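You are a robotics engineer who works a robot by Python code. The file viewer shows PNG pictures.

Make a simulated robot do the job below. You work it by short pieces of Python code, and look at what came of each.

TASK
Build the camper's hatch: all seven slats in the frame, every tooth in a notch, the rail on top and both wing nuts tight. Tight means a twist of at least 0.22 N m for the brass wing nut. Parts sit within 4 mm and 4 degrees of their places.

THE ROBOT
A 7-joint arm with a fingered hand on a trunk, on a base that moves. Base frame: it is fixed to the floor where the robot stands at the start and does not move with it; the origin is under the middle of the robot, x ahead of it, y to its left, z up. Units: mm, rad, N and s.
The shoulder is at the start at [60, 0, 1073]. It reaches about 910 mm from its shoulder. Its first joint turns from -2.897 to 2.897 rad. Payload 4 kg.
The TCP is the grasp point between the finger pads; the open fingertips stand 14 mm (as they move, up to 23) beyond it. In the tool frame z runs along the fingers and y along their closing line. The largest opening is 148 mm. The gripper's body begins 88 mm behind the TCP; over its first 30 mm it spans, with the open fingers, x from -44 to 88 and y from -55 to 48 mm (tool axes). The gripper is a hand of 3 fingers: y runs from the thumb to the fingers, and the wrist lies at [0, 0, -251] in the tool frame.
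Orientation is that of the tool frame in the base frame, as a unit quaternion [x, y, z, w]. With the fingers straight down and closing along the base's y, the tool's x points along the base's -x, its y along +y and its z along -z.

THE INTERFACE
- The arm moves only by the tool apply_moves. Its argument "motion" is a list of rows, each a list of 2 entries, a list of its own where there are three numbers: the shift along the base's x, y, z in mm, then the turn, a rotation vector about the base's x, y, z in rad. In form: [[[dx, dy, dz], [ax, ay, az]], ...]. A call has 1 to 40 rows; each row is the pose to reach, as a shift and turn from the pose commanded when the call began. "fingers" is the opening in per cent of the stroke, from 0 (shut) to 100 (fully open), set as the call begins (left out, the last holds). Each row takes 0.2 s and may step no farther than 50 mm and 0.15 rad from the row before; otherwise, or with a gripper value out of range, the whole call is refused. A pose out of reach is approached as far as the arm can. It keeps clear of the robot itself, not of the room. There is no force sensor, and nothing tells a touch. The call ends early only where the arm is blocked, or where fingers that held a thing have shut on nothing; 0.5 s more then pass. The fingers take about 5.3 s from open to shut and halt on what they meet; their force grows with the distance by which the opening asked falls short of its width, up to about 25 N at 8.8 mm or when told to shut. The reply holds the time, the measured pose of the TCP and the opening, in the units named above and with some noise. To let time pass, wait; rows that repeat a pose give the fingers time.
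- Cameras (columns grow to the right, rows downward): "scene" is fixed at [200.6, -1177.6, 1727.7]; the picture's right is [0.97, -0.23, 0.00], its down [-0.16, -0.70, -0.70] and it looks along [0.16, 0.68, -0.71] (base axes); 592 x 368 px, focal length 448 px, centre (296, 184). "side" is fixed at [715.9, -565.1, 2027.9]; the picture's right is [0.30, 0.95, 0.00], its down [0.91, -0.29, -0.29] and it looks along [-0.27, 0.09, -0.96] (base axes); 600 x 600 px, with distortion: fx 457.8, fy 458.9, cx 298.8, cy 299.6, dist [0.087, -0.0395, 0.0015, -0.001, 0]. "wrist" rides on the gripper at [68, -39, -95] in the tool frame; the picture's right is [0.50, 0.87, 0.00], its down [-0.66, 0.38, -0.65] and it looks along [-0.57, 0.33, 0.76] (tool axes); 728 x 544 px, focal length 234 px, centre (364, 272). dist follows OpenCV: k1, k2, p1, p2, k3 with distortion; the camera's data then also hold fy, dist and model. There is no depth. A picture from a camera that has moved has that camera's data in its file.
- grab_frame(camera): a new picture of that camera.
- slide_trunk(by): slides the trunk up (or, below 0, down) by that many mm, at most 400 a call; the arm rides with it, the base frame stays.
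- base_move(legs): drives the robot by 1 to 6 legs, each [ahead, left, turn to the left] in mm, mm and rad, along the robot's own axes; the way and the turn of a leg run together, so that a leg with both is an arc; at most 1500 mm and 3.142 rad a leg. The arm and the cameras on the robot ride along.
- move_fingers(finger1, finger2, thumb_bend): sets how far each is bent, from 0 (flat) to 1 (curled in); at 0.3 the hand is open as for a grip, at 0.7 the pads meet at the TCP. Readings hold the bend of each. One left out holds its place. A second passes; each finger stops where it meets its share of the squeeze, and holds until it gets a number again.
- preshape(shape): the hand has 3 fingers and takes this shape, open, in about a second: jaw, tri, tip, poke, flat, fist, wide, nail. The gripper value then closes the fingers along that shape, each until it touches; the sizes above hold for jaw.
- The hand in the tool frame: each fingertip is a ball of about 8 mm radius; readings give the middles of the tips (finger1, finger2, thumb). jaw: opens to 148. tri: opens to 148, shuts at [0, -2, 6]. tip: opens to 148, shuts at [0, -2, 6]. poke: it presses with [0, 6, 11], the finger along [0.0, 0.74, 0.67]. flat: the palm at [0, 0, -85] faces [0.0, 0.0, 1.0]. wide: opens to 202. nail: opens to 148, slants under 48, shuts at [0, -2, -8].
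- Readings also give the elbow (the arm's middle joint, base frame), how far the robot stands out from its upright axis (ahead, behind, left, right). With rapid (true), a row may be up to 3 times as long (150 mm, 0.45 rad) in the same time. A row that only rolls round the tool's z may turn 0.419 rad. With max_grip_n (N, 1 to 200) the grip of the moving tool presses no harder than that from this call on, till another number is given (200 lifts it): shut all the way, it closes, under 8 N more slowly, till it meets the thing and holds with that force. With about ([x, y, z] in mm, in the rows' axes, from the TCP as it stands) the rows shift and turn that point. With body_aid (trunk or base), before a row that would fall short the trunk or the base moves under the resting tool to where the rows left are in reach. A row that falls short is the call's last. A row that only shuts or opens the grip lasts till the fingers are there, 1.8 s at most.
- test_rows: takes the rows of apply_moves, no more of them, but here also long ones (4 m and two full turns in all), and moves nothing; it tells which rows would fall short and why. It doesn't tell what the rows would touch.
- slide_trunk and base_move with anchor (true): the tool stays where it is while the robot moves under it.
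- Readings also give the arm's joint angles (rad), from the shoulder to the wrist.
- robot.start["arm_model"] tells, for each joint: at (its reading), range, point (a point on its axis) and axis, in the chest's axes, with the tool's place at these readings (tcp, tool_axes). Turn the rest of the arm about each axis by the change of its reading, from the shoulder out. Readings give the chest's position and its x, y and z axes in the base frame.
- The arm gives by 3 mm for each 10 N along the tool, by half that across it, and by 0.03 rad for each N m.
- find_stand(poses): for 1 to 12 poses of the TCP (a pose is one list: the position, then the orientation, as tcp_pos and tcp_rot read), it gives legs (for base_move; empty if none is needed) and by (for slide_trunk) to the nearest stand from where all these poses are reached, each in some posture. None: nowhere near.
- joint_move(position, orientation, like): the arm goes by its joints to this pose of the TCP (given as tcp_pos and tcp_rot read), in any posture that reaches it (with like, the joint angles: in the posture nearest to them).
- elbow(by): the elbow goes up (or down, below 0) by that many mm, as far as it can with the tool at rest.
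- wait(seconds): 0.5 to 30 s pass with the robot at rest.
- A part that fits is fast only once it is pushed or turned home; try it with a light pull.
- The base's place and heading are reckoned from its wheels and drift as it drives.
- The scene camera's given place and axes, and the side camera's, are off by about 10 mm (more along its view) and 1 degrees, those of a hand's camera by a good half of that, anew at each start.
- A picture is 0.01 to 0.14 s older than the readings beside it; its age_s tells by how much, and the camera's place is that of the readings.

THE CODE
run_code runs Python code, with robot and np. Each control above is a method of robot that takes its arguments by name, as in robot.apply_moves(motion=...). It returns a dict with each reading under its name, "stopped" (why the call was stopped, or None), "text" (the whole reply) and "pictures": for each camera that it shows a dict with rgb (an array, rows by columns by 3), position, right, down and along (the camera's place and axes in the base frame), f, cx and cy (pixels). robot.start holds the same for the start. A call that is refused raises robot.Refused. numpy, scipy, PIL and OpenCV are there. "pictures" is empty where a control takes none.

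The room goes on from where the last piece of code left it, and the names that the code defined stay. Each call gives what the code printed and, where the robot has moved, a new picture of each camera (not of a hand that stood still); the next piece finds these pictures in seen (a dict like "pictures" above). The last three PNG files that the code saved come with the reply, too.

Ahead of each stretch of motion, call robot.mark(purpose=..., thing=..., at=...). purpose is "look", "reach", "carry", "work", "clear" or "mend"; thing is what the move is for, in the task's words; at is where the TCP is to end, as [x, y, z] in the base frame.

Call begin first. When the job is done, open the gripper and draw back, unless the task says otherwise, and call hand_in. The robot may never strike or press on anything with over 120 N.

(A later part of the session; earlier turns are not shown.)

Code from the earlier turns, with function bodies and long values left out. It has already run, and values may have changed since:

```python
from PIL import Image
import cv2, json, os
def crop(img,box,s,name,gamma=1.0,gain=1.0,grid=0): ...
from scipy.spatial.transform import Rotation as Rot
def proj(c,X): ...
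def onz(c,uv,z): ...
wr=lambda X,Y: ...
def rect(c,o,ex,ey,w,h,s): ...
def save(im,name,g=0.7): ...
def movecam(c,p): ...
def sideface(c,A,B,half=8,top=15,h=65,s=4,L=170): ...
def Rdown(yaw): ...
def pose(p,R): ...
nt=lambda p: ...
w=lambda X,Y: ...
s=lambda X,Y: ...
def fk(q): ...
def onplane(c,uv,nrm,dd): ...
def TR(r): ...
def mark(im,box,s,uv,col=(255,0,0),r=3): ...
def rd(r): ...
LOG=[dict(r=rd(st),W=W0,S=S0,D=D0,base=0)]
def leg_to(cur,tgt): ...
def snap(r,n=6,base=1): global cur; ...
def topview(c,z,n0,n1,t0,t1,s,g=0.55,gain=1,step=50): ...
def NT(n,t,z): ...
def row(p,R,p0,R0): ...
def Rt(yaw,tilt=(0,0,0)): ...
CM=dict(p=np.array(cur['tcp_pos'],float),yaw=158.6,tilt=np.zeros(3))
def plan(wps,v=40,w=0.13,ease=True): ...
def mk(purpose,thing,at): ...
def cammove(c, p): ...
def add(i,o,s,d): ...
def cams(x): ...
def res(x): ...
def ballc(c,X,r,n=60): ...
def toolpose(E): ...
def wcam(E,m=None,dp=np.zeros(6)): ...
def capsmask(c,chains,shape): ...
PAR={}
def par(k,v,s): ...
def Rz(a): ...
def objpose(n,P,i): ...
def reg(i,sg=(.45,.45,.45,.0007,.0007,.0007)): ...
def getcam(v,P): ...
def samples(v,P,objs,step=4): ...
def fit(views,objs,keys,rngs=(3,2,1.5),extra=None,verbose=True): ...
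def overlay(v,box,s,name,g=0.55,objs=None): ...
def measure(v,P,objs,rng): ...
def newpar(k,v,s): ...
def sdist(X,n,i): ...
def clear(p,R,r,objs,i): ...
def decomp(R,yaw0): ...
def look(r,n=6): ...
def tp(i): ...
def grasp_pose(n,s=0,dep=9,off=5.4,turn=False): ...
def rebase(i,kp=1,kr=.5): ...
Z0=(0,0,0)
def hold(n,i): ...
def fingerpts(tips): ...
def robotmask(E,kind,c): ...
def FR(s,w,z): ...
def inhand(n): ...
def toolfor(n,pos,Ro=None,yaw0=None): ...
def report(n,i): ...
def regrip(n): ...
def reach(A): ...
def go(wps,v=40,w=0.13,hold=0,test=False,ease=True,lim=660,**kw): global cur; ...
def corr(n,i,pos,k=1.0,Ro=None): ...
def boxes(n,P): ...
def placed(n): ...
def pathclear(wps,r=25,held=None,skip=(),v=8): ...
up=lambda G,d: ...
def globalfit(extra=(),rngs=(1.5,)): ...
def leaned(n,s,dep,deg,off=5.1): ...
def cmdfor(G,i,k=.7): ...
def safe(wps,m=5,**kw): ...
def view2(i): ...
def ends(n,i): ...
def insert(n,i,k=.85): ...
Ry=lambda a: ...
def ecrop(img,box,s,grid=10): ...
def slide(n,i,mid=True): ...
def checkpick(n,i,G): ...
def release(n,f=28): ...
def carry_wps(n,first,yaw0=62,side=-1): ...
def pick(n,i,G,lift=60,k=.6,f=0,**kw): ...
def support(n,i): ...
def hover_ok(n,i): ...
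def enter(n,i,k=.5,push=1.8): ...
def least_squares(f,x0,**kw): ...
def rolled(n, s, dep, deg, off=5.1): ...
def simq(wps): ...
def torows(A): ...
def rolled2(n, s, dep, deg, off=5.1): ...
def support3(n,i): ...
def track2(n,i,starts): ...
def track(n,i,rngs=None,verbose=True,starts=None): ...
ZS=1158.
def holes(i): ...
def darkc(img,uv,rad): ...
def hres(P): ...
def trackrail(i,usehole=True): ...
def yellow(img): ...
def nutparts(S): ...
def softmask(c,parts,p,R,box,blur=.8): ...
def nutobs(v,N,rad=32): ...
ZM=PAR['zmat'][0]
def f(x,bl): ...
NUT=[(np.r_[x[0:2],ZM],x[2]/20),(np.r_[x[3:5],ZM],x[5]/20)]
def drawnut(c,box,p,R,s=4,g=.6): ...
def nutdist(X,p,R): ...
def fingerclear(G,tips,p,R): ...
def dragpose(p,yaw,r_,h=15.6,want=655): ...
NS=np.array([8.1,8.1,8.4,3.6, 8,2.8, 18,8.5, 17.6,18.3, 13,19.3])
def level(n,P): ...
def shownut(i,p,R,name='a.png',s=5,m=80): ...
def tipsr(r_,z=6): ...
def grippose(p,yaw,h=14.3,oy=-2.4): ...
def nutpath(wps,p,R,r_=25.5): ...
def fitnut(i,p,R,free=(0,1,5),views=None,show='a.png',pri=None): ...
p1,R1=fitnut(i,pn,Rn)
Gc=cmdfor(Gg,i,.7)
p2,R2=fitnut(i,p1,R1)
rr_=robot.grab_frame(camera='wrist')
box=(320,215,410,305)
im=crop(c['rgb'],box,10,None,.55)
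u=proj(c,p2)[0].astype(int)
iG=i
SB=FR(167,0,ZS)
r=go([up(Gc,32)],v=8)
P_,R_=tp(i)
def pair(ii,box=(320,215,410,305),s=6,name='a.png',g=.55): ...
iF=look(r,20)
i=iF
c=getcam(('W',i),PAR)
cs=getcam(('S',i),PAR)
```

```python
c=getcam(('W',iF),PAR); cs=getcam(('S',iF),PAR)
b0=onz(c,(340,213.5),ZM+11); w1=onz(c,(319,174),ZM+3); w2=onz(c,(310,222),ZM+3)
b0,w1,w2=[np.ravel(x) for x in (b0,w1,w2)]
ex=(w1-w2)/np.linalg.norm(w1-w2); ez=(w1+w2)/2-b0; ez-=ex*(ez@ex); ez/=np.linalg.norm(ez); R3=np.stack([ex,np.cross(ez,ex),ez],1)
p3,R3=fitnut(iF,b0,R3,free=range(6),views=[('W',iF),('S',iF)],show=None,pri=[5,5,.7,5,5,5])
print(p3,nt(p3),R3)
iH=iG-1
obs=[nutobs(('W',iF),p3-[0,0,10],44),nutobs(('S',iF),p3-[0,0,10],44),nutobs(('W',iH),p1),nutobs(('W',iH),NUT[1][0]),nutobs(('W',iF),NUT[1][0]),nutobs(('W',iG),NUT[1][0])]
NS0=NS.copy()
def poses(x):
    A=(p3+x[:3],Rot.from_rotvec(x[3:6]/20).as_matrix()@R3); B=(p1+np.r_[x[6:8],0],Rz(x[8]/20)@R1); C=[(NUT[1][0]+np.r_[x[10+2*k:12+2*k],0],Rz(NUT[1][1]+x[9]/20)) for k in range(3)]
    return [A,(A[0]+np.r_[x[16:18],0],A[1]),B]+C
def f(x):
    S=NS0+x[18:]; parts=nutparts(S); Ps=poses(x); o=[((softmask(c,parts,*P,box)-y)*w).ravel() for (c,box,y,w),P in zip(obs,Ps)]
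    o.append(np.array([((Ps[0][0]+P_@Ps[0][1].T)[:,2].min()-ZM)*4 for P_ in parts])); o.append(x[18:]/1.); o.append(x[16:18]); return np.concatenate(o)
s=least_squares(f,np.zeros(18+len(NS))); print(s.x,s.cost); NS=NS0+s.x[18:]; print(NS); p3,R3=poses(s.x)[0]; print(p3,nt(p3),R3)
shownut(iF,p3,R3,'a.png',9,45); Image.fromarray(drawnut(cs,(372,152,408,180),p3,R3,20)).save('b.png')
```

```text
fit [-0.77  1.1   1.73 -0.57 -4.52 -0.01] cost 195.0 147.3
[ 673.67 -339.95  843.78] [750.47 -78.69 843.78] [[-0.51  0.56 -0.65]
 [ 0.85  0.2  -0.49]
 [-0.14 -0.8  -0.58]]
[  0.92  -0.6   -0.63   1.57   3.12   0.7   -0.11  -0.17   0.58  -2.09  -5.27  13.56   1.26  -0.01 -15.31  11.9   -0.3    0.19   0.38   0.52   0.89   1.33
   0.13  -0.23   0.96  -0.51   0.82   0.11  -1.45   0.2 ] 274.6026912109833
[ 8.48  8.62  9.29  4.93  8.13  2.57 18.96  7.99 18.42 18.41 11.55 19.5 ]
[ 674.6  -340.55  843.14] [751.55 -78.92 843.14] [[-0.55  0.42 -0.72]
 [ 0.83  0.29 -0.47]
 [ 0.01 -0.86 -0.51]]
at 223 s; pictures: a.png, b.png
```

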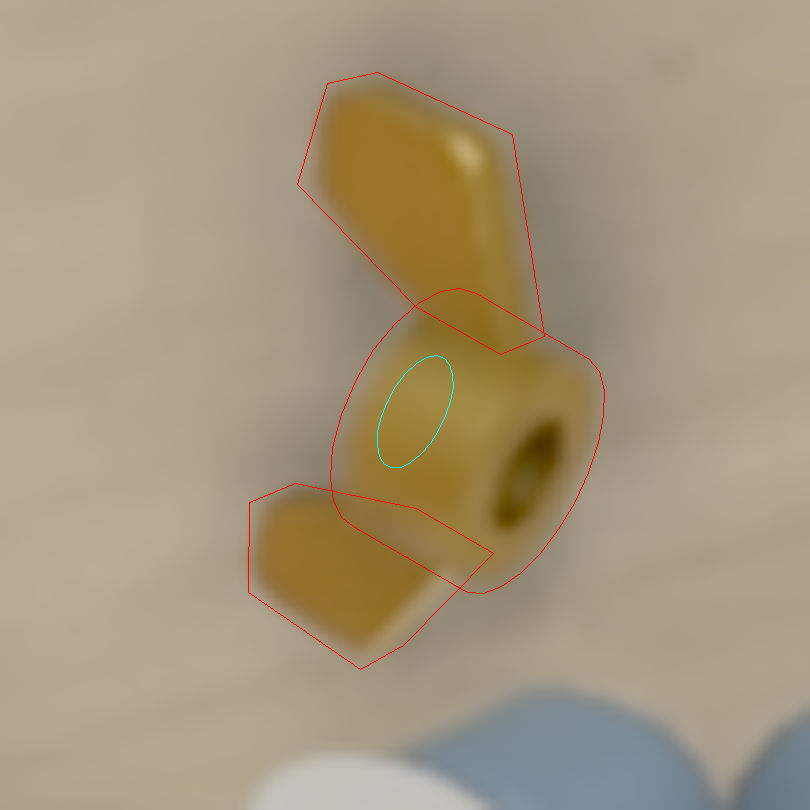

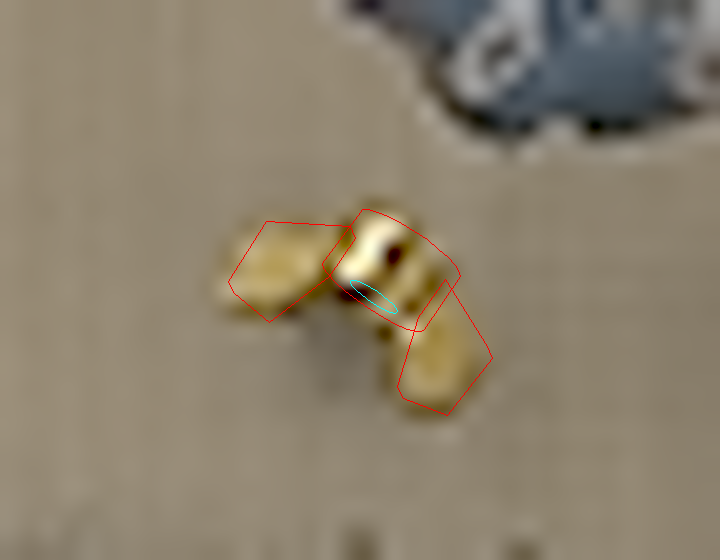

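```python
NS=np.array([8.05,8.05,8.3,3.7,8,2.8,18.3,8.3,17.8,18.,12.2,19.])
for k,E in enumerate(LOG):
    r_=E['r']
    if r_['opening']<50: print(k,r_['time'],r_['shape'],r_['opening'],r_['fingertips'],r_['bend'],[n for n,v in E.get('state',{}).items() if 'hand' in str(v) or 'held' in str(v)])
print(robot.start['text'])
print({k:v for k,v in PAR.items() if not k[0]=='d'})
```

```text
[]
37 112.6 jaw 39.5 [[22.8, 13.2, 6.0], [-23.0, 13.7, 6.1], [0.1, -27.4, 6.1]] [0.6, 0.6, 0.59] []
38 116.7 jaw 16.6 [[8.3, 4.9, 2.3], [-1.6, 4.8, 4.4], [-0.4, -19.1, 6.1]] [0.71, 0.72, 0.63] []
39 118.2 jaw 16.8 [[8.3, 4.9, 2.3], [-1.9, 5.9, 4.0], [-0.4, -19.1, 6.1]] [0.71, 0.72, 0.63] []
40 125.3 jaw 16.8 [[6.6, 4.4, 1.4], [-3.3, 5.1, 4.3], [-0.4, -19.1, 6.1]] [0.71, 0.71, 0.63] []
41 126.8 jaw 16.7 [[6.6, 4.4, 1.4], [-3.5, 5.5, 4.6], [-0.4, -19.1, 6.1]] [0.71, 0.71, 0.63] []
42 130.1 jaw 16.9 [[6.6, 4.4, 1.4], [-3.4, 5.0, 5.4], [0.2, -20.3, 4.8]] [0.71, 0.71, 0.63] []
43 132.4 jaw 17.5 [[6.2, 4.5, 2.4], [-4.1, 3.2, 5.0], [0.2, -20.3, 4.8]] [0.71, 0.71, 0.63] []
44 138.7 jaw 34.6 [[20.9, 12.2, 6.3], [-22.4, 12.9, 6.8], [-0.2, -25.3, 6.1]] [0.61, 0.61, 0.6] []
45 142.2 jaw 16.3 [[3.5, 5.8, 4.1], [-8.1, 4.7, 3.1], [-0.7, -20.3, 5.1]] [0.71, 0.71, 0.63] []
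46 144.1 jaw 16.2 [[3.5, 5.8, 4.1], [-8.1, 4.7, 3.1], [-0.7, -20.3, 5.1]] [0.71, 0.71, 0.63] []
47 149.4 jaw 16.2 [[3.5, 5.8, 4.1], [-8.1, 4.7, 3.1], [-0.7, -20.3, 5.1]] [0.71, 0.71, 0.63] []
48 153.1 jaw 16.2 [[3.5, 5.8, 4.1], [-8.1, 4.7, 3.1], [-0.7, -20.3, 5.1]] [0.72, 0.71, 0.63] []
49 154.6 jaw 16.2 [[3.5, 5.8, 4.1], [-8.1, 4.7, 3.1], [-0.7, -20.3, 5.1]] [0.72, 0.71, 0.63] []
50 160.5 jaw 33.1 [[21.0, 12.4, 6.0], [-20.6, 11.3, 5.5], [-0.2, -24.3, 6.1]] [0.61, 0.61, 0.61] []
51 163.9 jaw 17.4 [[2.2, 5.6, 4.7], [-8.4, 6.5, 1.9], [-0.2, -18.5, 5.3]] [0.72, 0.7, 0.63] []
52 165.4 jaw 17.1 [[2.2, 5.6, 4.7], [-8.5, 6.9, 3.4], [-0.2, -18.5, 5.3]] [0.72, 0.7, 0.63] []
53 173.1 jaw 17.2 [[2.2, 5.6, 4.7], [-8.5, 6.9, 3.4], [-0.2, -18.5, 5.3]] [0.72, 0.7, 0.63] []
54 176.4 jaw 17.2 [[2.2, 5.6, 4.7], [-8.5, 6.9, 3.4], [-0.2, -18.5, 5.3]] [0.72, 0.7, 0.63] []
55 177.5 jaw 17.5 [[2.2, 5.6, 4.7], [-8.5, 6.9, 3.4], [-0.2, -18.5, 5.3]] [0.72, 0.7, 0.63] []
63 210.2 jaw 35.4 [[21.5, 13.1, 5.6], [-21.9, 13.4, 6.4], [0.3, -25.5, 5.6]] [0.61, 0.61, 0.61] []
64 211.8 jaw 35.4 [[21.5, 13.1, 5.6], [-21.9, 13.4, 6.4], [0.3, -25.5, 5.6]] [0.61, 0.61, 0.61] []
65 213.4 jaw 35.1 [[21.5, 13.1, 5.6], [-21.9, 13.4, 6.4], [0.3, -25.5, 5.6]] [0.61, 0.61, 0.61] []
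66 216.3 jaw 34.8 [[21.5, 13.1, 5.6], [-21.9, 13.4, 6.4], [0.5, -25.3, 6.2]] [0.61, 0.61, 0.61] []
67 219.0 jaw 35.8 [[21.5, 13.1, 5.6], [-21.9, 13.4, 6.4], [0.5, -25.3, 6.2]] [0.61, 0.6, 0.6] []
68 221.6 jaw 12.5 [[11.7, 7.8, 5.3], [-11.5, 7.3, 6.1], [0.5, -14.0, 5.9]] [0.67, 0.68, 0.66] []
69 223.3 jaw 4.2 [[8.1, 5.0, 5.5], [-6.6, 3.7, 5.0], [-0.7, -8.5, 5.1]] [0.7, 0.7, 0.69] []
70 223.3 jaw 4.2 [[8.1, 5.0, 5.5], [-6.6, 3.7, 5.0], [-0.7, -8.5, 5.1]] [0.7, 0.7, 0.69] []
time: 0.0
tcp_pos: [238.8, -218.5, 1201.0]
tcp_rot: [0.001, 1.0, 0.0, 0.0]
opening: 147.8
shape: jaw
bend: [0.3, 0.3, 0.3]
fingertips: [[70.8, 40.6, 5.8], [-71.0, 40.6, 6.2], [-0.2, -82.1, 5.6]]
joint angles: [-0.272, -0.394, -0.798, 1.778, -0.279, 1.644, -2.077]
elbow: [-35.2, -55.5, 1393.8]
trunk travel left (down, up): [-508.0, 82.0]
robot x, y, heading: [-0.8, 1.6, 0.006]
stands out: [323.0, 285.0, 343.0, 309.0]
chest position: [1.0, 1.0, 1073.7]
chest axes: [[1.0, 0.0, 0.0], [0.0, 1.0, 0.0], [0.0, 0.0, 1.0]]
{'j_sill': array([100.04,  18.16]), 'j_brown': array([-29.88,  18.31]), 'j_blue': array([74.74, 63.95]), 'j_pine': array([-55.08,  18.36, 104.76,  18.43]), 'j_red': array([-64.82,  17.91]), 'j_grey': array([30.27, 44.02]), 'j_green': array([-99.9 ,  18.57, -29.97,  18.16]), 'j_white': array([ 69.7 ,  18.15, 119.66,  18.17]), 'L': array([306.36]), 'th': array([14.67]), 'tooth': array([ 9.  , 10.03,  4.26]), 'zmat': array([831.05]), 'p_brown': array([ 659.98, -388.46,    1.19]), 'h_brown': array([39.46]), 'p_blue': array([ 785.6 , -126.1 ,   -0.36]), 'h_blue': array([31.63]), 'p_pine': array([ 761.33, -175.  ,   -0.36]), 'h_pine': array([37.54]), 'p_red': array([ 642.6 , -337.03,    1.13]), 'h_red': array([33.53]), 'p_grey': array([ 714.84, -363.2 ,   -2.02]), 'h_grey': array([35.32]), 'p_green':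 array([ 770.11, -421.12,    1.17]), 'h_green': array([29.37]), 'p_white': array([ 606.92, -314.7 ,   -1.94]), 'h_white': array([39.53]), 'p_rail': array([ 555.9 , -316.18,   -1.94]), 'h_rail': array([21.53]), 'rail': array([184.79,  22.32]), 'p_frame': array([ 266.75, -706.31,    1.09]), 'frame': array([ 140.24,  154.11,  179.73,    8.  ,   22.34,  863.86, 1118.2 ,  833.  ]), 'mount': array([ 0.41, -1.53,  2.86, -0.01,  0.  , -0.  ]), 'cS': array([-10.86,   0.25,  -7.69,  -0.01,   0.  ,   0.02]), 'cD': array([-6.71, -0.19, -2.21,  0.  ,  0.  ,  0.01]), 'mouth': array([  9.98, 155.33]), 'railstep': array([140. ,  10.5]), 'g_brown': array([ 0.17, -5.3 , 35.31, -0.03,  0.01,  0.05]), 'g_brown_8': array([ 0.29, -5.27, 35.42, -0.03,  0.01,  0.05]), 'g_brown_9': array([ 0.49, -5.28, 35.17, -0.03,  0.01,  0.05]), 'g_brown_10': array([ 0.92, -5.48, 34.74, -0.03,  0.02,  0.05]), 'g_brown_11': array([ 0.73, -5.49, 35.12, -0.03,  0.01,  0.05]), 'g_brown_12': array([ 0.73, -5.32, 34.87, -0.02,  0.02,  0.05]), 'strip': array([3.]), 'stud': array([ 167., 1157.]), 'in_brown': array([ 0.71,  0.55, -0.  ]), 'p_blue2': array([ 730.09, -113.69,   -0.36]), 'g_blue': array([ 3.81, -4.54, 28.74, -0.07, -0.01, -0.01]), 'g_blue_17': array([ 3.86, -4.42, 28.84, -0.07, -0.02, -0.01]), 'g_blue_18': array([ 6.41, -5.38, 28.05, -0.06,  0.08, -0.01]), 'g_blue_19': array([ 6.94, -5.24, 27.98, -0.06,  0.1 , -0.01]), 'g_blue_20': array([ 5.8 , -4.8 , 28.42, -0.07,  0.04, -0.01]), 'g_blue_21': array([ 5.12, -4.86, 28.57, -0.07,  0.03, -0.01]), 'g_blue_22': array([ 4.87, -5.05, 28.63, -0.07,  0.02, -0.01]), 'g_blue_23': array([ 4.79, -4.84, 28.42, -0.06,  0.02, -0.01]), 'in_blue': array([0., 0., 0.]), 'p_pine_24': array([ 761.8 , -175.09,   -0.36]), 'g_pine': array([ 0.27, -4.72, 29.55, -0.05,  0.  ,  0.01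]), 'g_pine_27': array([ 0.07, -4.91, 29.4 , -0.04,  0.  ,  0.01]), 'g_pine_28': array([ 0.34, -5.04, 29.36, -0.04,  0.01,  0.01]), 'g_pine_29': array([ 0.78, -4.93, 29.53, -0.04,  0.  ,  0.01]), 'g_pine_30': array([ 0.99, -4.88, 29.39, -0.04,  0.  ,  0.01]), 'in_pine': array([0., 0., 0.]), 'p_red_31': array([ 642.64, -337.  ,    1.13]), 'g_red': array([ 3.86, -6.71, 27.53, -0.03, -0.  , -0.06]), 'g_red_34': array([ 3.64, -6.82, 27.  , -0.03, -0.  , -0.07]), 'g_red_35': array([ 4.69, -6.6 , 27.02, -0.03,  0.02, -0.06]), 'g_red_36': array([ 4.52, -6.49, 27.45, -0.03,  0.02, -0.07]), 'in_red': array([0., 0., 0.]), 'p_grey_37': array([ 714.9 , -362.92,   -2.02]), 'g_grey': array([ 2.81, -7.61, 25.29, -0.08,  0.01, -0.06]), 'g_grey_40': array([ 2.85, -8.1 , 25.06, -0.07,  0.02, -0.02]), 'g_grey_41': array([ 2.95, -8.22, 24.9 , -0.07,  0.02, -0.02]), 'g_grey_42': array([ 3.27, -8.66, 24.97, -0.06,  0.05, -0.01]), 'g_grey_43': array([ 3.27, -9.09, 24.91, -0.06,  0.05, -0.02]), 'in_grey': array([0., 0., 0.]), 'p_green_44': array([ 769.95, -421.41,    1.17]), 'g_green': array([14.68, -1.72, 20.33,  0.03,  0.01,  0.03]), 'g_green_46': array([14.21, -2.82, 20.52,  0.09, -0.02,  0.04]), 'g_green_47': array([13.5 , -3.05, 20.58,  0.1 , -0.03,  0.05]), 'g_green_48': array([13.75, -3.29, 20.12,  0.1 , -0.02,  0.05]), 'g_green_49': array([13.92, -3.75, 20.24,  0.12, -0.02,  0.05]), 'in_green': array([0., 0., 0.]), 'p_white_50': array([ 606.82, -315.17,   -1.94]), 'g_white': array([-5.61, -6.72, 31.45, -0.03,  0.01,  0.05]), 'g_white_53': array([-5.73, -6.96, 30.77, -0.03,  0.01,  0.06]), 'g_white_54': array([-5.82, -6.98, 30.73, -0.02,  0.01,  0.06]), 'g_white_55': array([-5.44, -7.09, 30.74, -0.01,  0.  ,  0.06]), 'in_white': array([0., 0., 0.]), 'p_rail_56': array([ 555.77, -316.37,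   -1.94]), 'g_rail': array([ -9.7 , -11.63,  16.58,  -0.04,   0.  ,   0.  ]), 'g_rail_58': array([ -9.45, -10.96,  19.28,  -0.04,   0.01,  -0.01]), 'g_rail_59': array([ -8.84, -12.27,  18.38,   0.02,   0.01,  -0.  ]), 'g_rail_60': array([ -8.77, -12.23,  18.3 ,   0.02,   0.01,  -0.01]), 'g_rail_61': array([ -9.19, -12.24,  18.49,   0.04,   0.01,  -0.01]), 'g_rail_62': array([ -9.07, -12.18,  18.03,   0.02,   0.01,  -0.01]), 'in_rail': array([-0.83, -0.09, -0.  ])}
at 223 s; pictures: none, as the robot has not moved
```

```python
NSI=np.array([8.45,8.45,8.9,4.6,8.1,2.5,18.9,8.,18.4,18.4,11.6,19.5])
def sidepose(C,az,S=None):
    # nut lying on the top rim of its hub (point C) and on its wing tips; az = direction from wings to the hub's underside
    S=NS if S is None else S; ph=np.arctan2(S[0]-S[3]/2,S[11]-S[2]); u=np.array([np.cos(az),np.sin(az),0]); z=np.array([0,0,1.])
    a=-np.cos(ph)*u-np.sin(ph)*z; b=-np.sin(ph)*u+np.cos(ph)*z; R=np.stack([np.cross(-b,a),-b,a],1)
    return np.r_[C[:2],ZM]+S[0]*b-S[2]*a,R
def fitside(i,C,az,name='a.png'):
    ob=nutobs(('W',i),np.r_[C[:2],ZM],44); parts=nutparts(NSI); c,box,y,w=ob
    def f(x):
        p,R=sidepose(C[:2]+x[:2],az+x[2]/20); return ((softmask(c,parts,p-.3*R[:,2],R,box)-y)*w).ravel()
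    s=least_squares(f,np.zeros(3)); C=np.r_[C[:2]+s.x[:2],ZM]; az=az+s.x[2]/20; print(s.x,s.cost,C,np.degrees(az)); shownut(i,*sidepose(C,az),name,8,50); return C,az
azN=np.arctan2(-R3[1,2],-R3[0,2]); CN,azN=fitside(iF,p3-3*np.array([np.cos(azN),np.sin(azN),0]),azN,'b.png')
def rollpose(u,z,tip=(21.5,13,5.8)):
    yaw=np.degrees(azN)+30; return (CN+u*np.array([np.cos(azN),np.sin(azN),0])+[0,0,z]-Rt(yaw,Z0)@np.array(tip),yaw,Z0)
H_=rollpose(-.5,31)
mk('mend','wing nut',rollpose(27,16)[0])
r=go([(.3*CM['p']+.7*H_[0]+[0,0,5],.3*CM['yaw']+.7*H_[1],Z0),H_],v=8,w=.13,fingers=24,max_grip_n=200)
i=look(r,10); CN,azN=fitside(i,CN,azN)
```

```text
[-0.26 -0.45  0.08] 173.87304636044527 [ 671.83 -342.63  831.05] 33.41369370582835
t 225.6 nt [ 734.09 -102.51  868.9 ] err [-0.26 -0.08  1.05] mrad [1.7  1.05 1.51] open 35.0 tips [[21.9, 13.3, 5.9], [-21.8, 13.1, 5.4], [-0.4, -25.0, 5.8]] q [-0.386, 1.145, -0.581, 1.103, 0.614, 1.059, -0.126] elbow [ 442.  -58. 1254.] chest z 1142.6 ["joints allow a turn about the tool's z of: [3.316, -3.491]"]
[-0.68  0.34  0.02] 60.78777011163588 [ 671.15 -342.3   831.05] 33.481313248178026
at 226 s; pictures: scene, wrist, side, b.png, a.png
```

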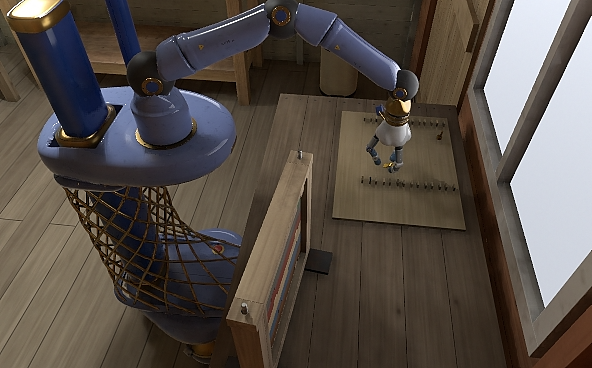

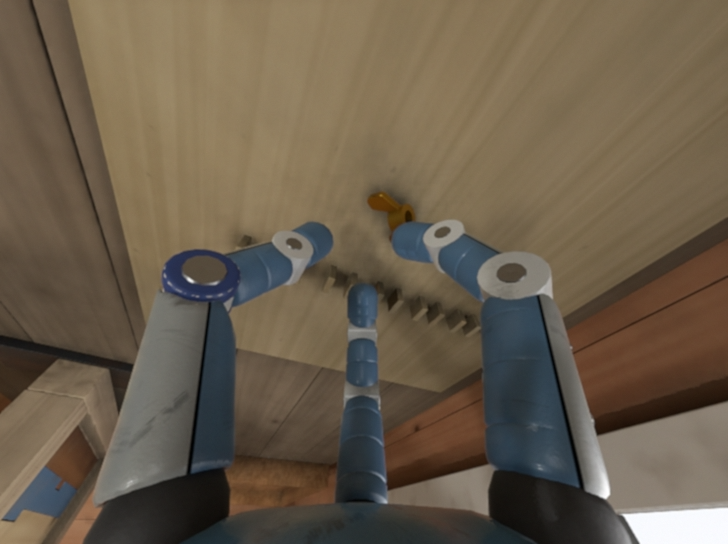

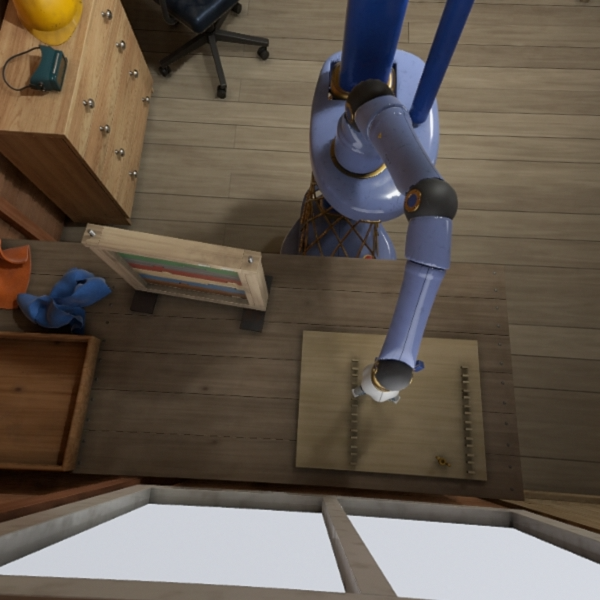

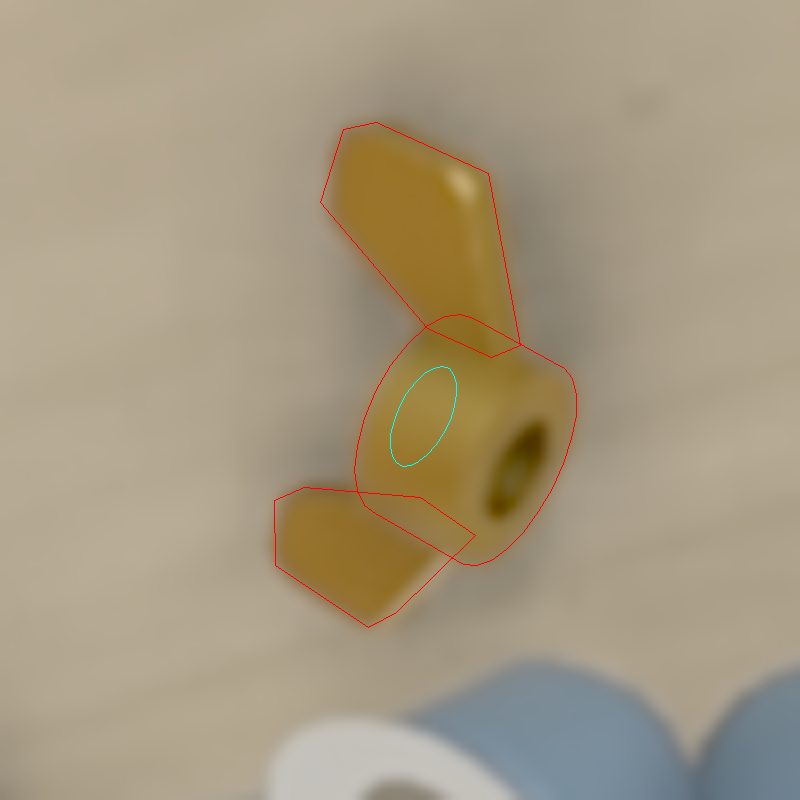

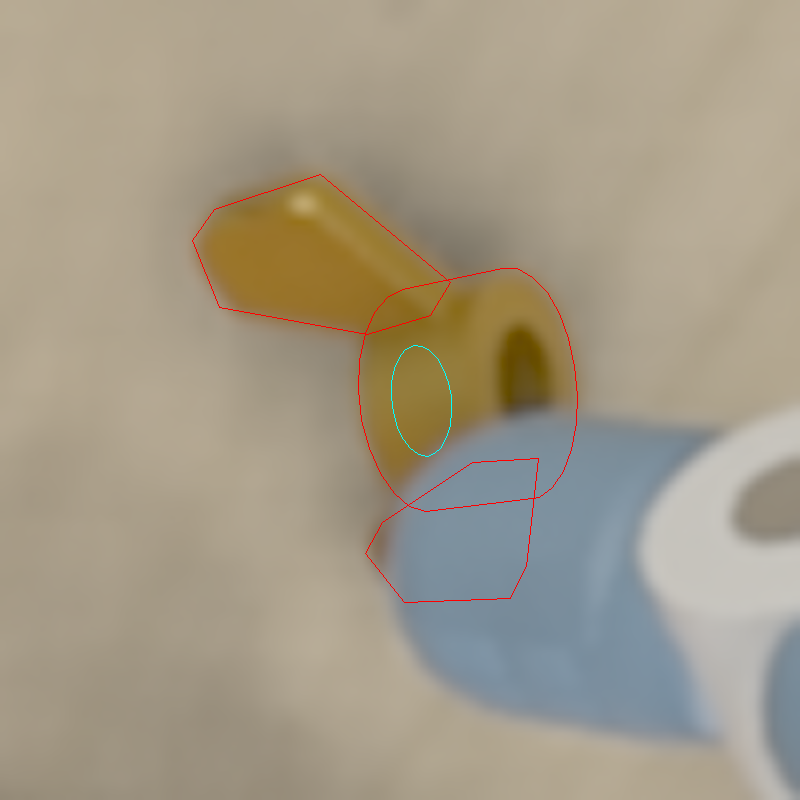

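```python
iR=i
def rp(u,z): return cmdfor(rollpose(u,z,(21.9,13.3,5.9)),iR,1.)
r=go([rp(-.7,26),rp(-.7,24.2),rp(3.5,24.0),rp(8,22.6)],v=2.5)
i=look(r,8)
def rolled(phi,C=None):
    C=CN if C is None else C; u=np.array([np.cos(azN),np.sin(azN),0]); z=np.array([0,0,1.]); a=-np.cos(phi)*u+np.sin(phi)*z; b=np.sin(phi)*u+np.cos(phi)*z; R=np.stack([np.cross(-b,a),-b,a],1)
    return (C+NS[0]*b-NS[2]*a if phi<0 else C+NS[2]*u+NS[0]*b),R
p4,R4=fitnut(i,*rolled(-.2),free=(0,1,3,4,5),pri=[3]*5); print(p4,R4,np.degrees(np.arcsin(R4[2,2])),tp(i)[0]-rollpose(8,22.6)[0])
```

```text
t 227.7 nt [738.27 -94.93 861.8 ] err [-0.75  0.63  3.75] mrad [5.26 5.33 4.32] open 35.2 tips [[21.9, 13.3, 5.9], [-21.8, 13.1, 5.4], [-0.4, -25.0, 5.8]] q [-0.384, 1.18, -0.574, 1.056, 0.614, 1.066, -0.101] elbow [ 441.  -54. 1240.] chest z 1142.6 ["joints allow a turn about the tool's z of: [3.316, -3.491]"]
fit [ 1.35 -0.72  2.36  6.34 -0.13] cost 171.8 52.5
[ 677.95 -339.41  840.59] [[-0.5  -0.14 -0.85]
 [ 0.82  0.23 -0.52]
 [ 0.27 -0.96  0.01]] 0.2890944667050242 [-0.73  0.35  1.52]
at 228 s; pictures: scene, wrist, side, a.png
```

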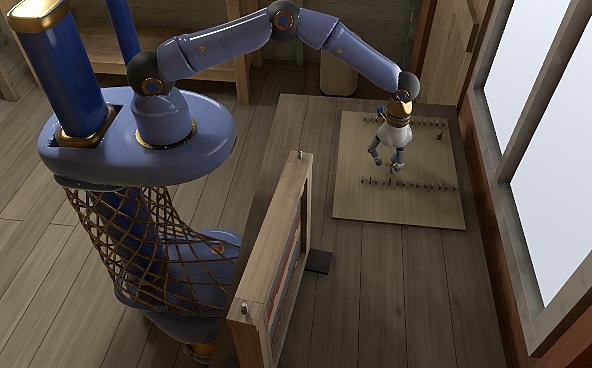

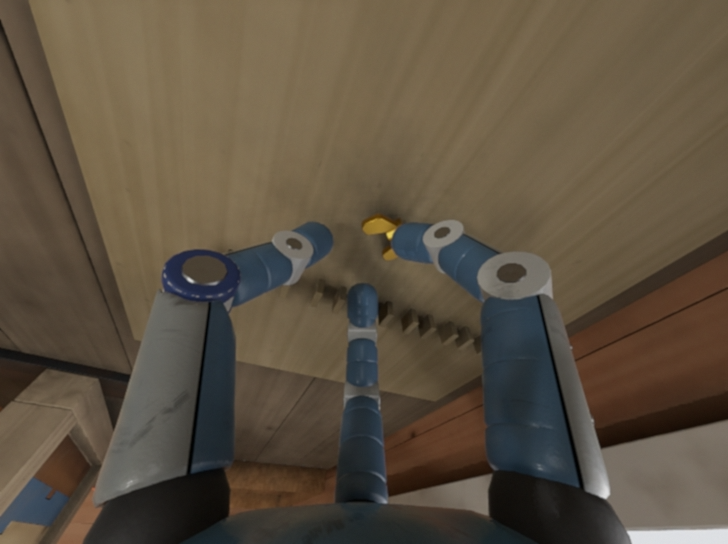

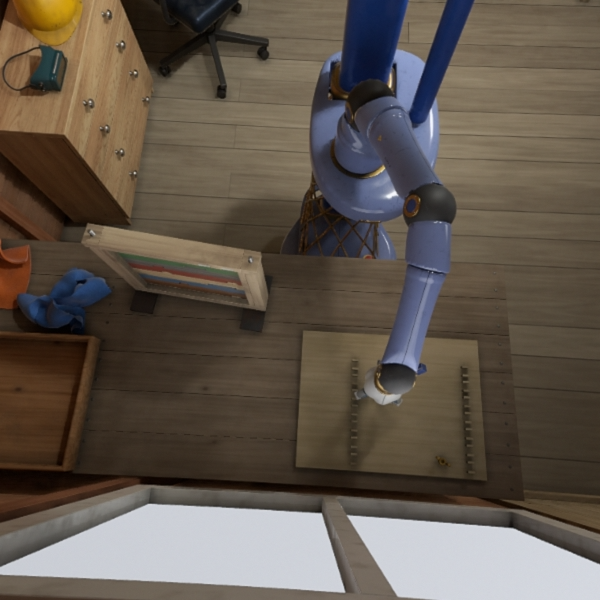

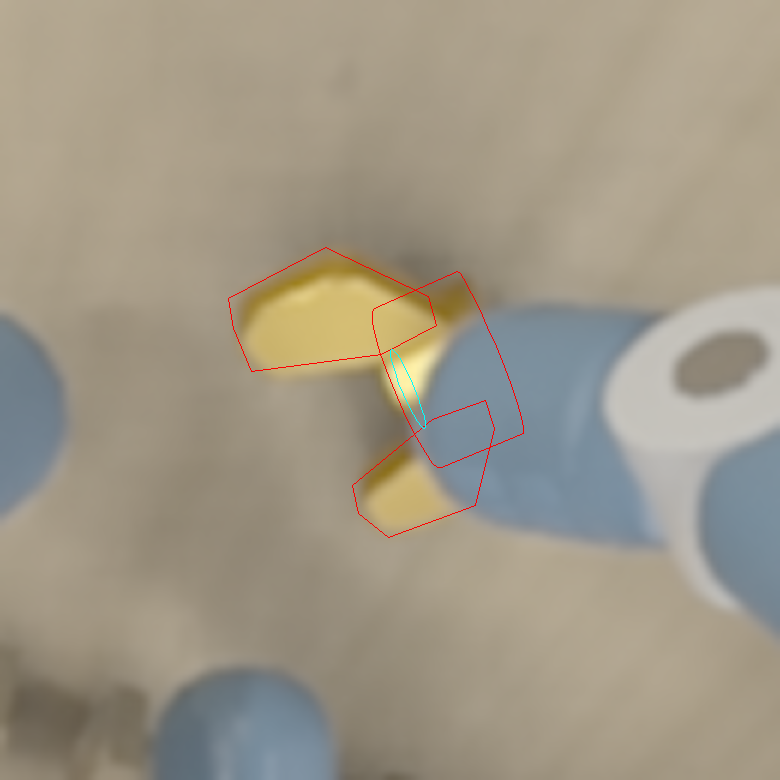

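```python
p4,R4=fitnut(i,*rolled(0.),free=(0,1,3,4,5),pri=[1]*5,views=[('W',i),('S',i)]); print(p4,R4,np.degrees(np.arcsin(R4[2,2])))
P_,R_=tp(i); print('ball in nut',(P_+R_@[21.9,13.3,5.9]-p4)@R4)
cs=getcam(('S',i),PAR); Image.fromarray(drawnut(cs,(372,152,408,180),p4,R4,20)).save('b.png'); shownut(i,*rolled(0.),'c.png',6,65);
```

```text
fit [-0.03 -2.42  3.86  2.78 -0.37] cost 229.4 70.6
[ 678.05 -340.14  839.1 ] [[-0.52 -0.14 -0.84]
 [ 0.82  0.19 -0.54]
 [ 0.24 -0.97  0.01]] 0.6547522607516346
ball in nut [  6.42 -14.85  -0.9 ]
at 228 s; pictures: a.png, b.png, c.png
```

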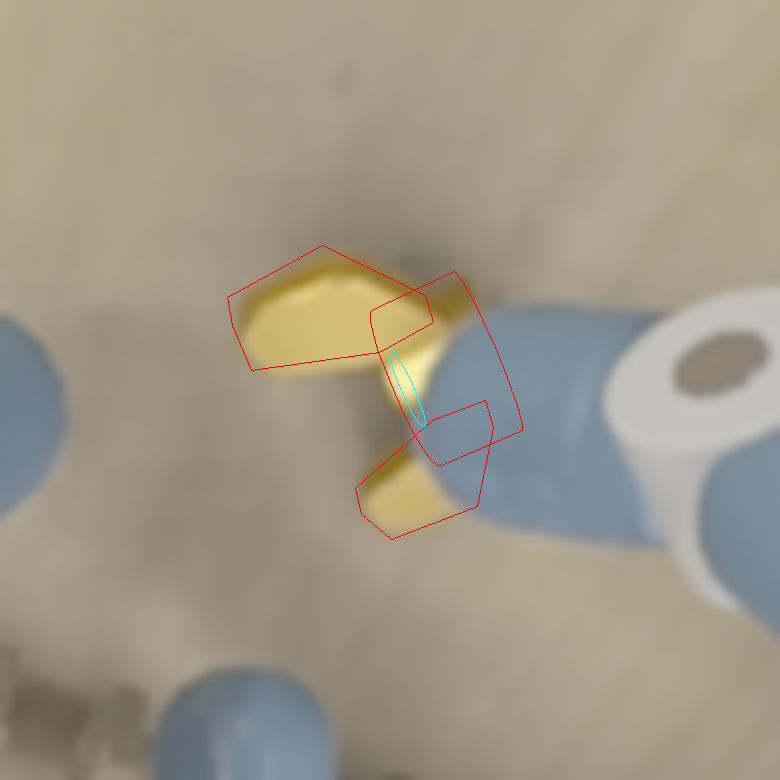

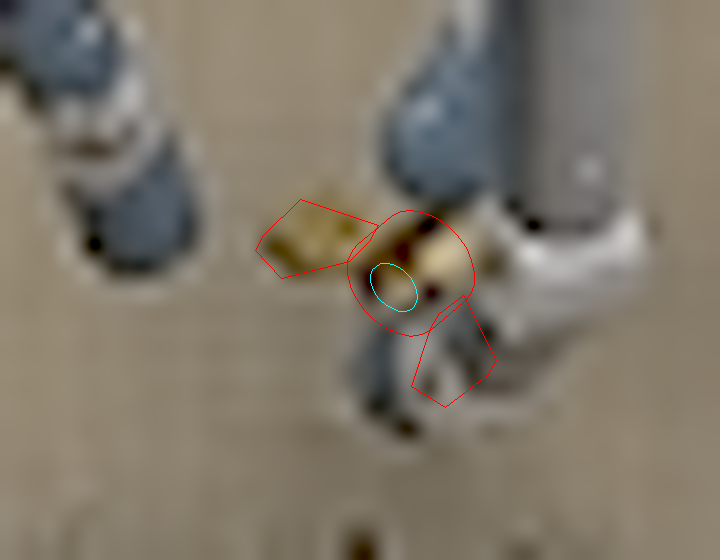

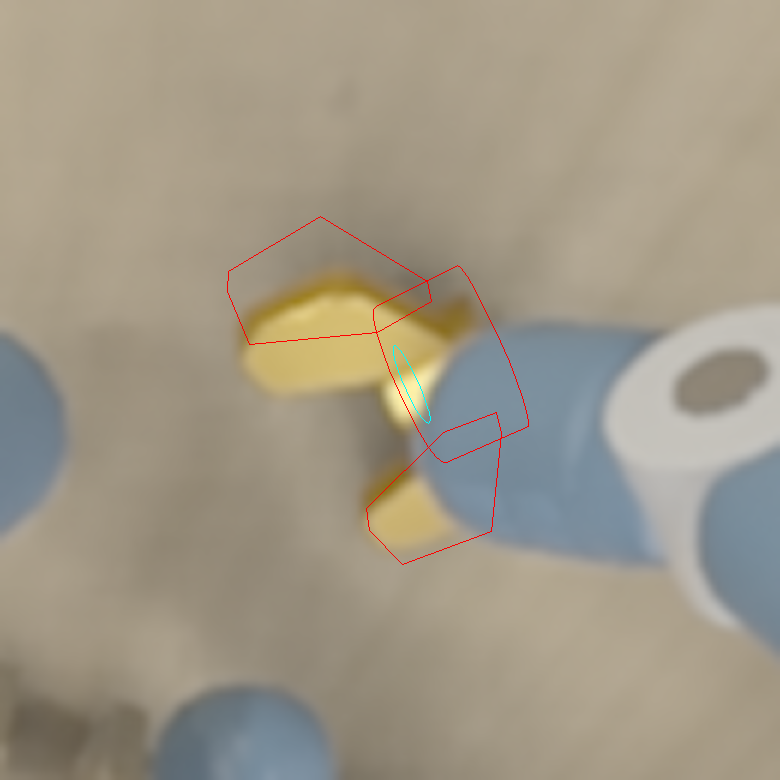

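```python
xn=rolled(0.)[1][:,0]
def rp2(u,z,x): G=rp(u,z); return (G[0]+x*xn,G[1],G[2])
r=go([rp2(12.3,22.9,-1.2),rp2(16.5,22.1,-2.2),rp2(20.7,20.7,-2.8),rp2(24.8,18.8,-3),rp2(28.5,16.8,-3),rp2(31,16.5,-3)],v=2.5)
i=look(r,8)
p4,R4=fitnut(i,*rolled(np.pi/2),free=(0,1,5)); print(p4,R4)
```

```text
t 230.5 nt [755.19 -77.81 851.8 ] err [ 0.31  0.44 -0.15] mrad [5.26 5.33 4.32] open 35.3 tips [[21.9, 13.3, 5.9], [-21.8, 13.1, 5.4], [0.1, -25.9, 5.4]] q [-0.37, 1.253, -0.569, 0.908, 0.609, 1.121, -0.037] elbow [ 455.  -59. 1221.] chest z 1142.6 ["joints allow a turn about the tool's z of: [3.142, -3.316]"]
fit [ -6.94 -14.01  -0.13] cost 1014.3 187.8
[ 677.84 -347.29  831.05] [[-0.55 -0.84 -0.  ]
 [ 0.84 -0.55 -0.  ]
 [ 0.   -0.    1.  ]]
at 231 s; pictures: scene, wrist, side, a.png
```

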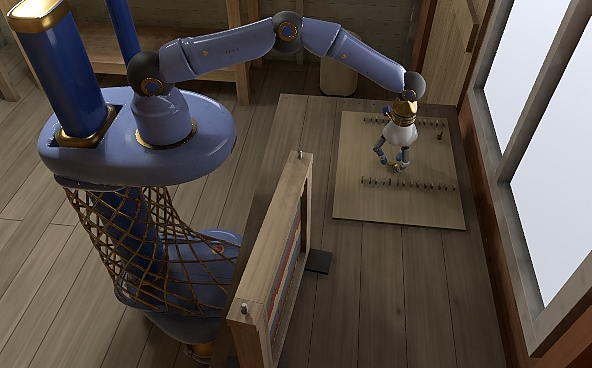

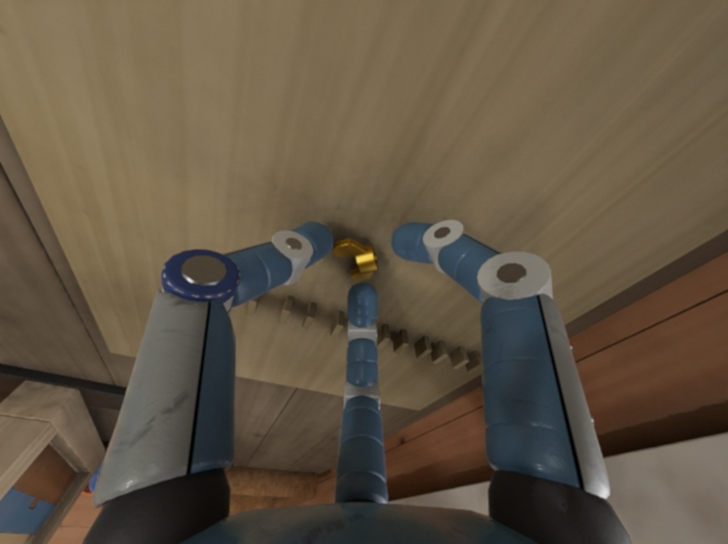

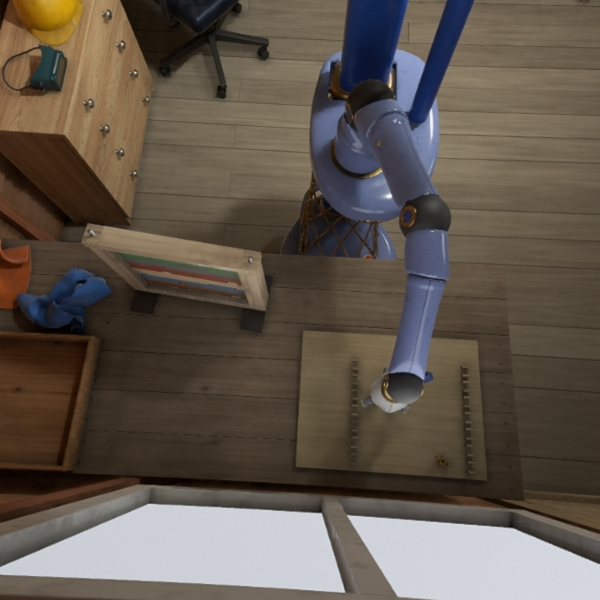

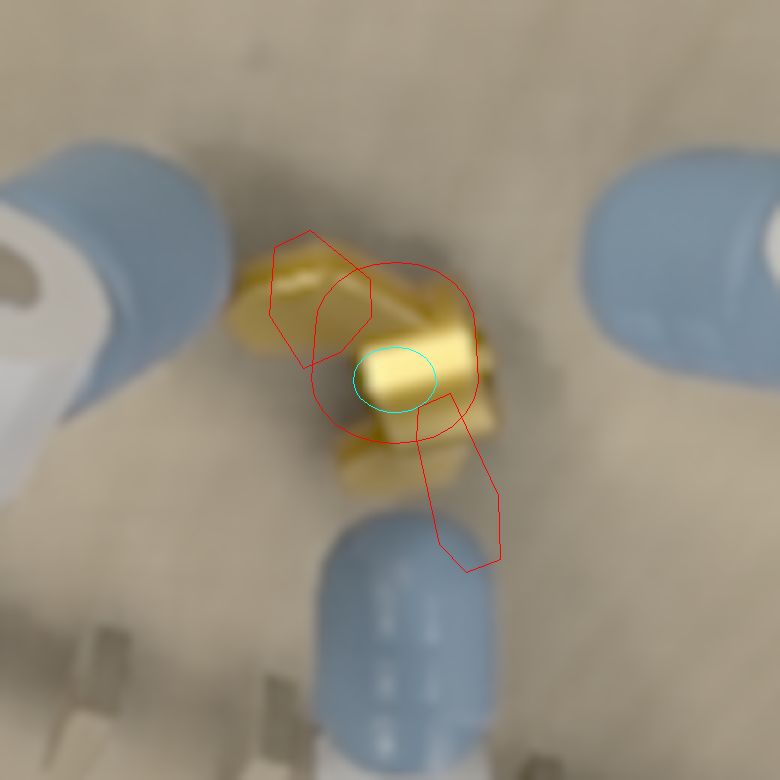

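```python
i=look(r,20)
def levelpose(p,az,roll):
    u=np.array([np.cos(az),np.sin(az),0]); a=-u; b=np.array([0,0,1.]); R=np.stack([np.cross(-b,a),-b,a],1)
    return np.r_[p[:2],ZM+NS[0]],R@Rz(-roll)
def fitlevel(i,p,az,roll,name='a.png'):
    ob=nutobs(('W',i),np.r_[p[:2],ZM],44); parts=nutparts(NSI); c,box,y,w=ob
    def f(x):
        p_,R=levelpose(p[:2]+x[:2],az+x[2]/20,roll+x[3]/20); return ((softmask(c,parts,p_-.3*R[:,2],R,box)-y)*w).ravel()
    s=least_squares(f,np.zeros(4)); p=np.r_[p[:2]+s.x[:2],ZM]; az=az+s.x[2]/20; roll=roll+s.x[3]/20; print(s.x,s.cost,p,np.degrees([az,roll])); shownut(i,*levelpose(p,az,roll),name,10,42); return p,az,roll
pL,azL,roL=fitlevel(i,np.array([679,-341.]),azN,.35)
p5,R5=fitnut(i,*levelpose(pL,azL,roL),free=range(6),pri=[2]*6,views=[('W',i),('S',i)],show=None); print(p5,R5)
c=getcam(('W',i),PAR); crop(c['rgb'],(320,220,400,300),11,'b.png',.7)
cs=getcam(('S',i),PAR); Image.fromarray(drawnut(cs,(372,152,408,180),*levelpose(pL,azL,roL),20)).save('c.png')
```

```text
[ 6.23 -2.52 -3.74 -1.22] 46.70454130046511 [ 685.23 -343.52  831.05] [22.77 16.55]
fit [-0.39  2.36  3.54 -0.26 -1.41  0.48] cost 77.3 66.0
[ 684.83 -341.16  842.64] [[-0.41 -0.05 -0.91]
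 [ 0.88  0.25 -0.41]
 [ 0.25 -0.97 -0.06]]
at 231 s; pictures: a.png, b.png, c.png
```

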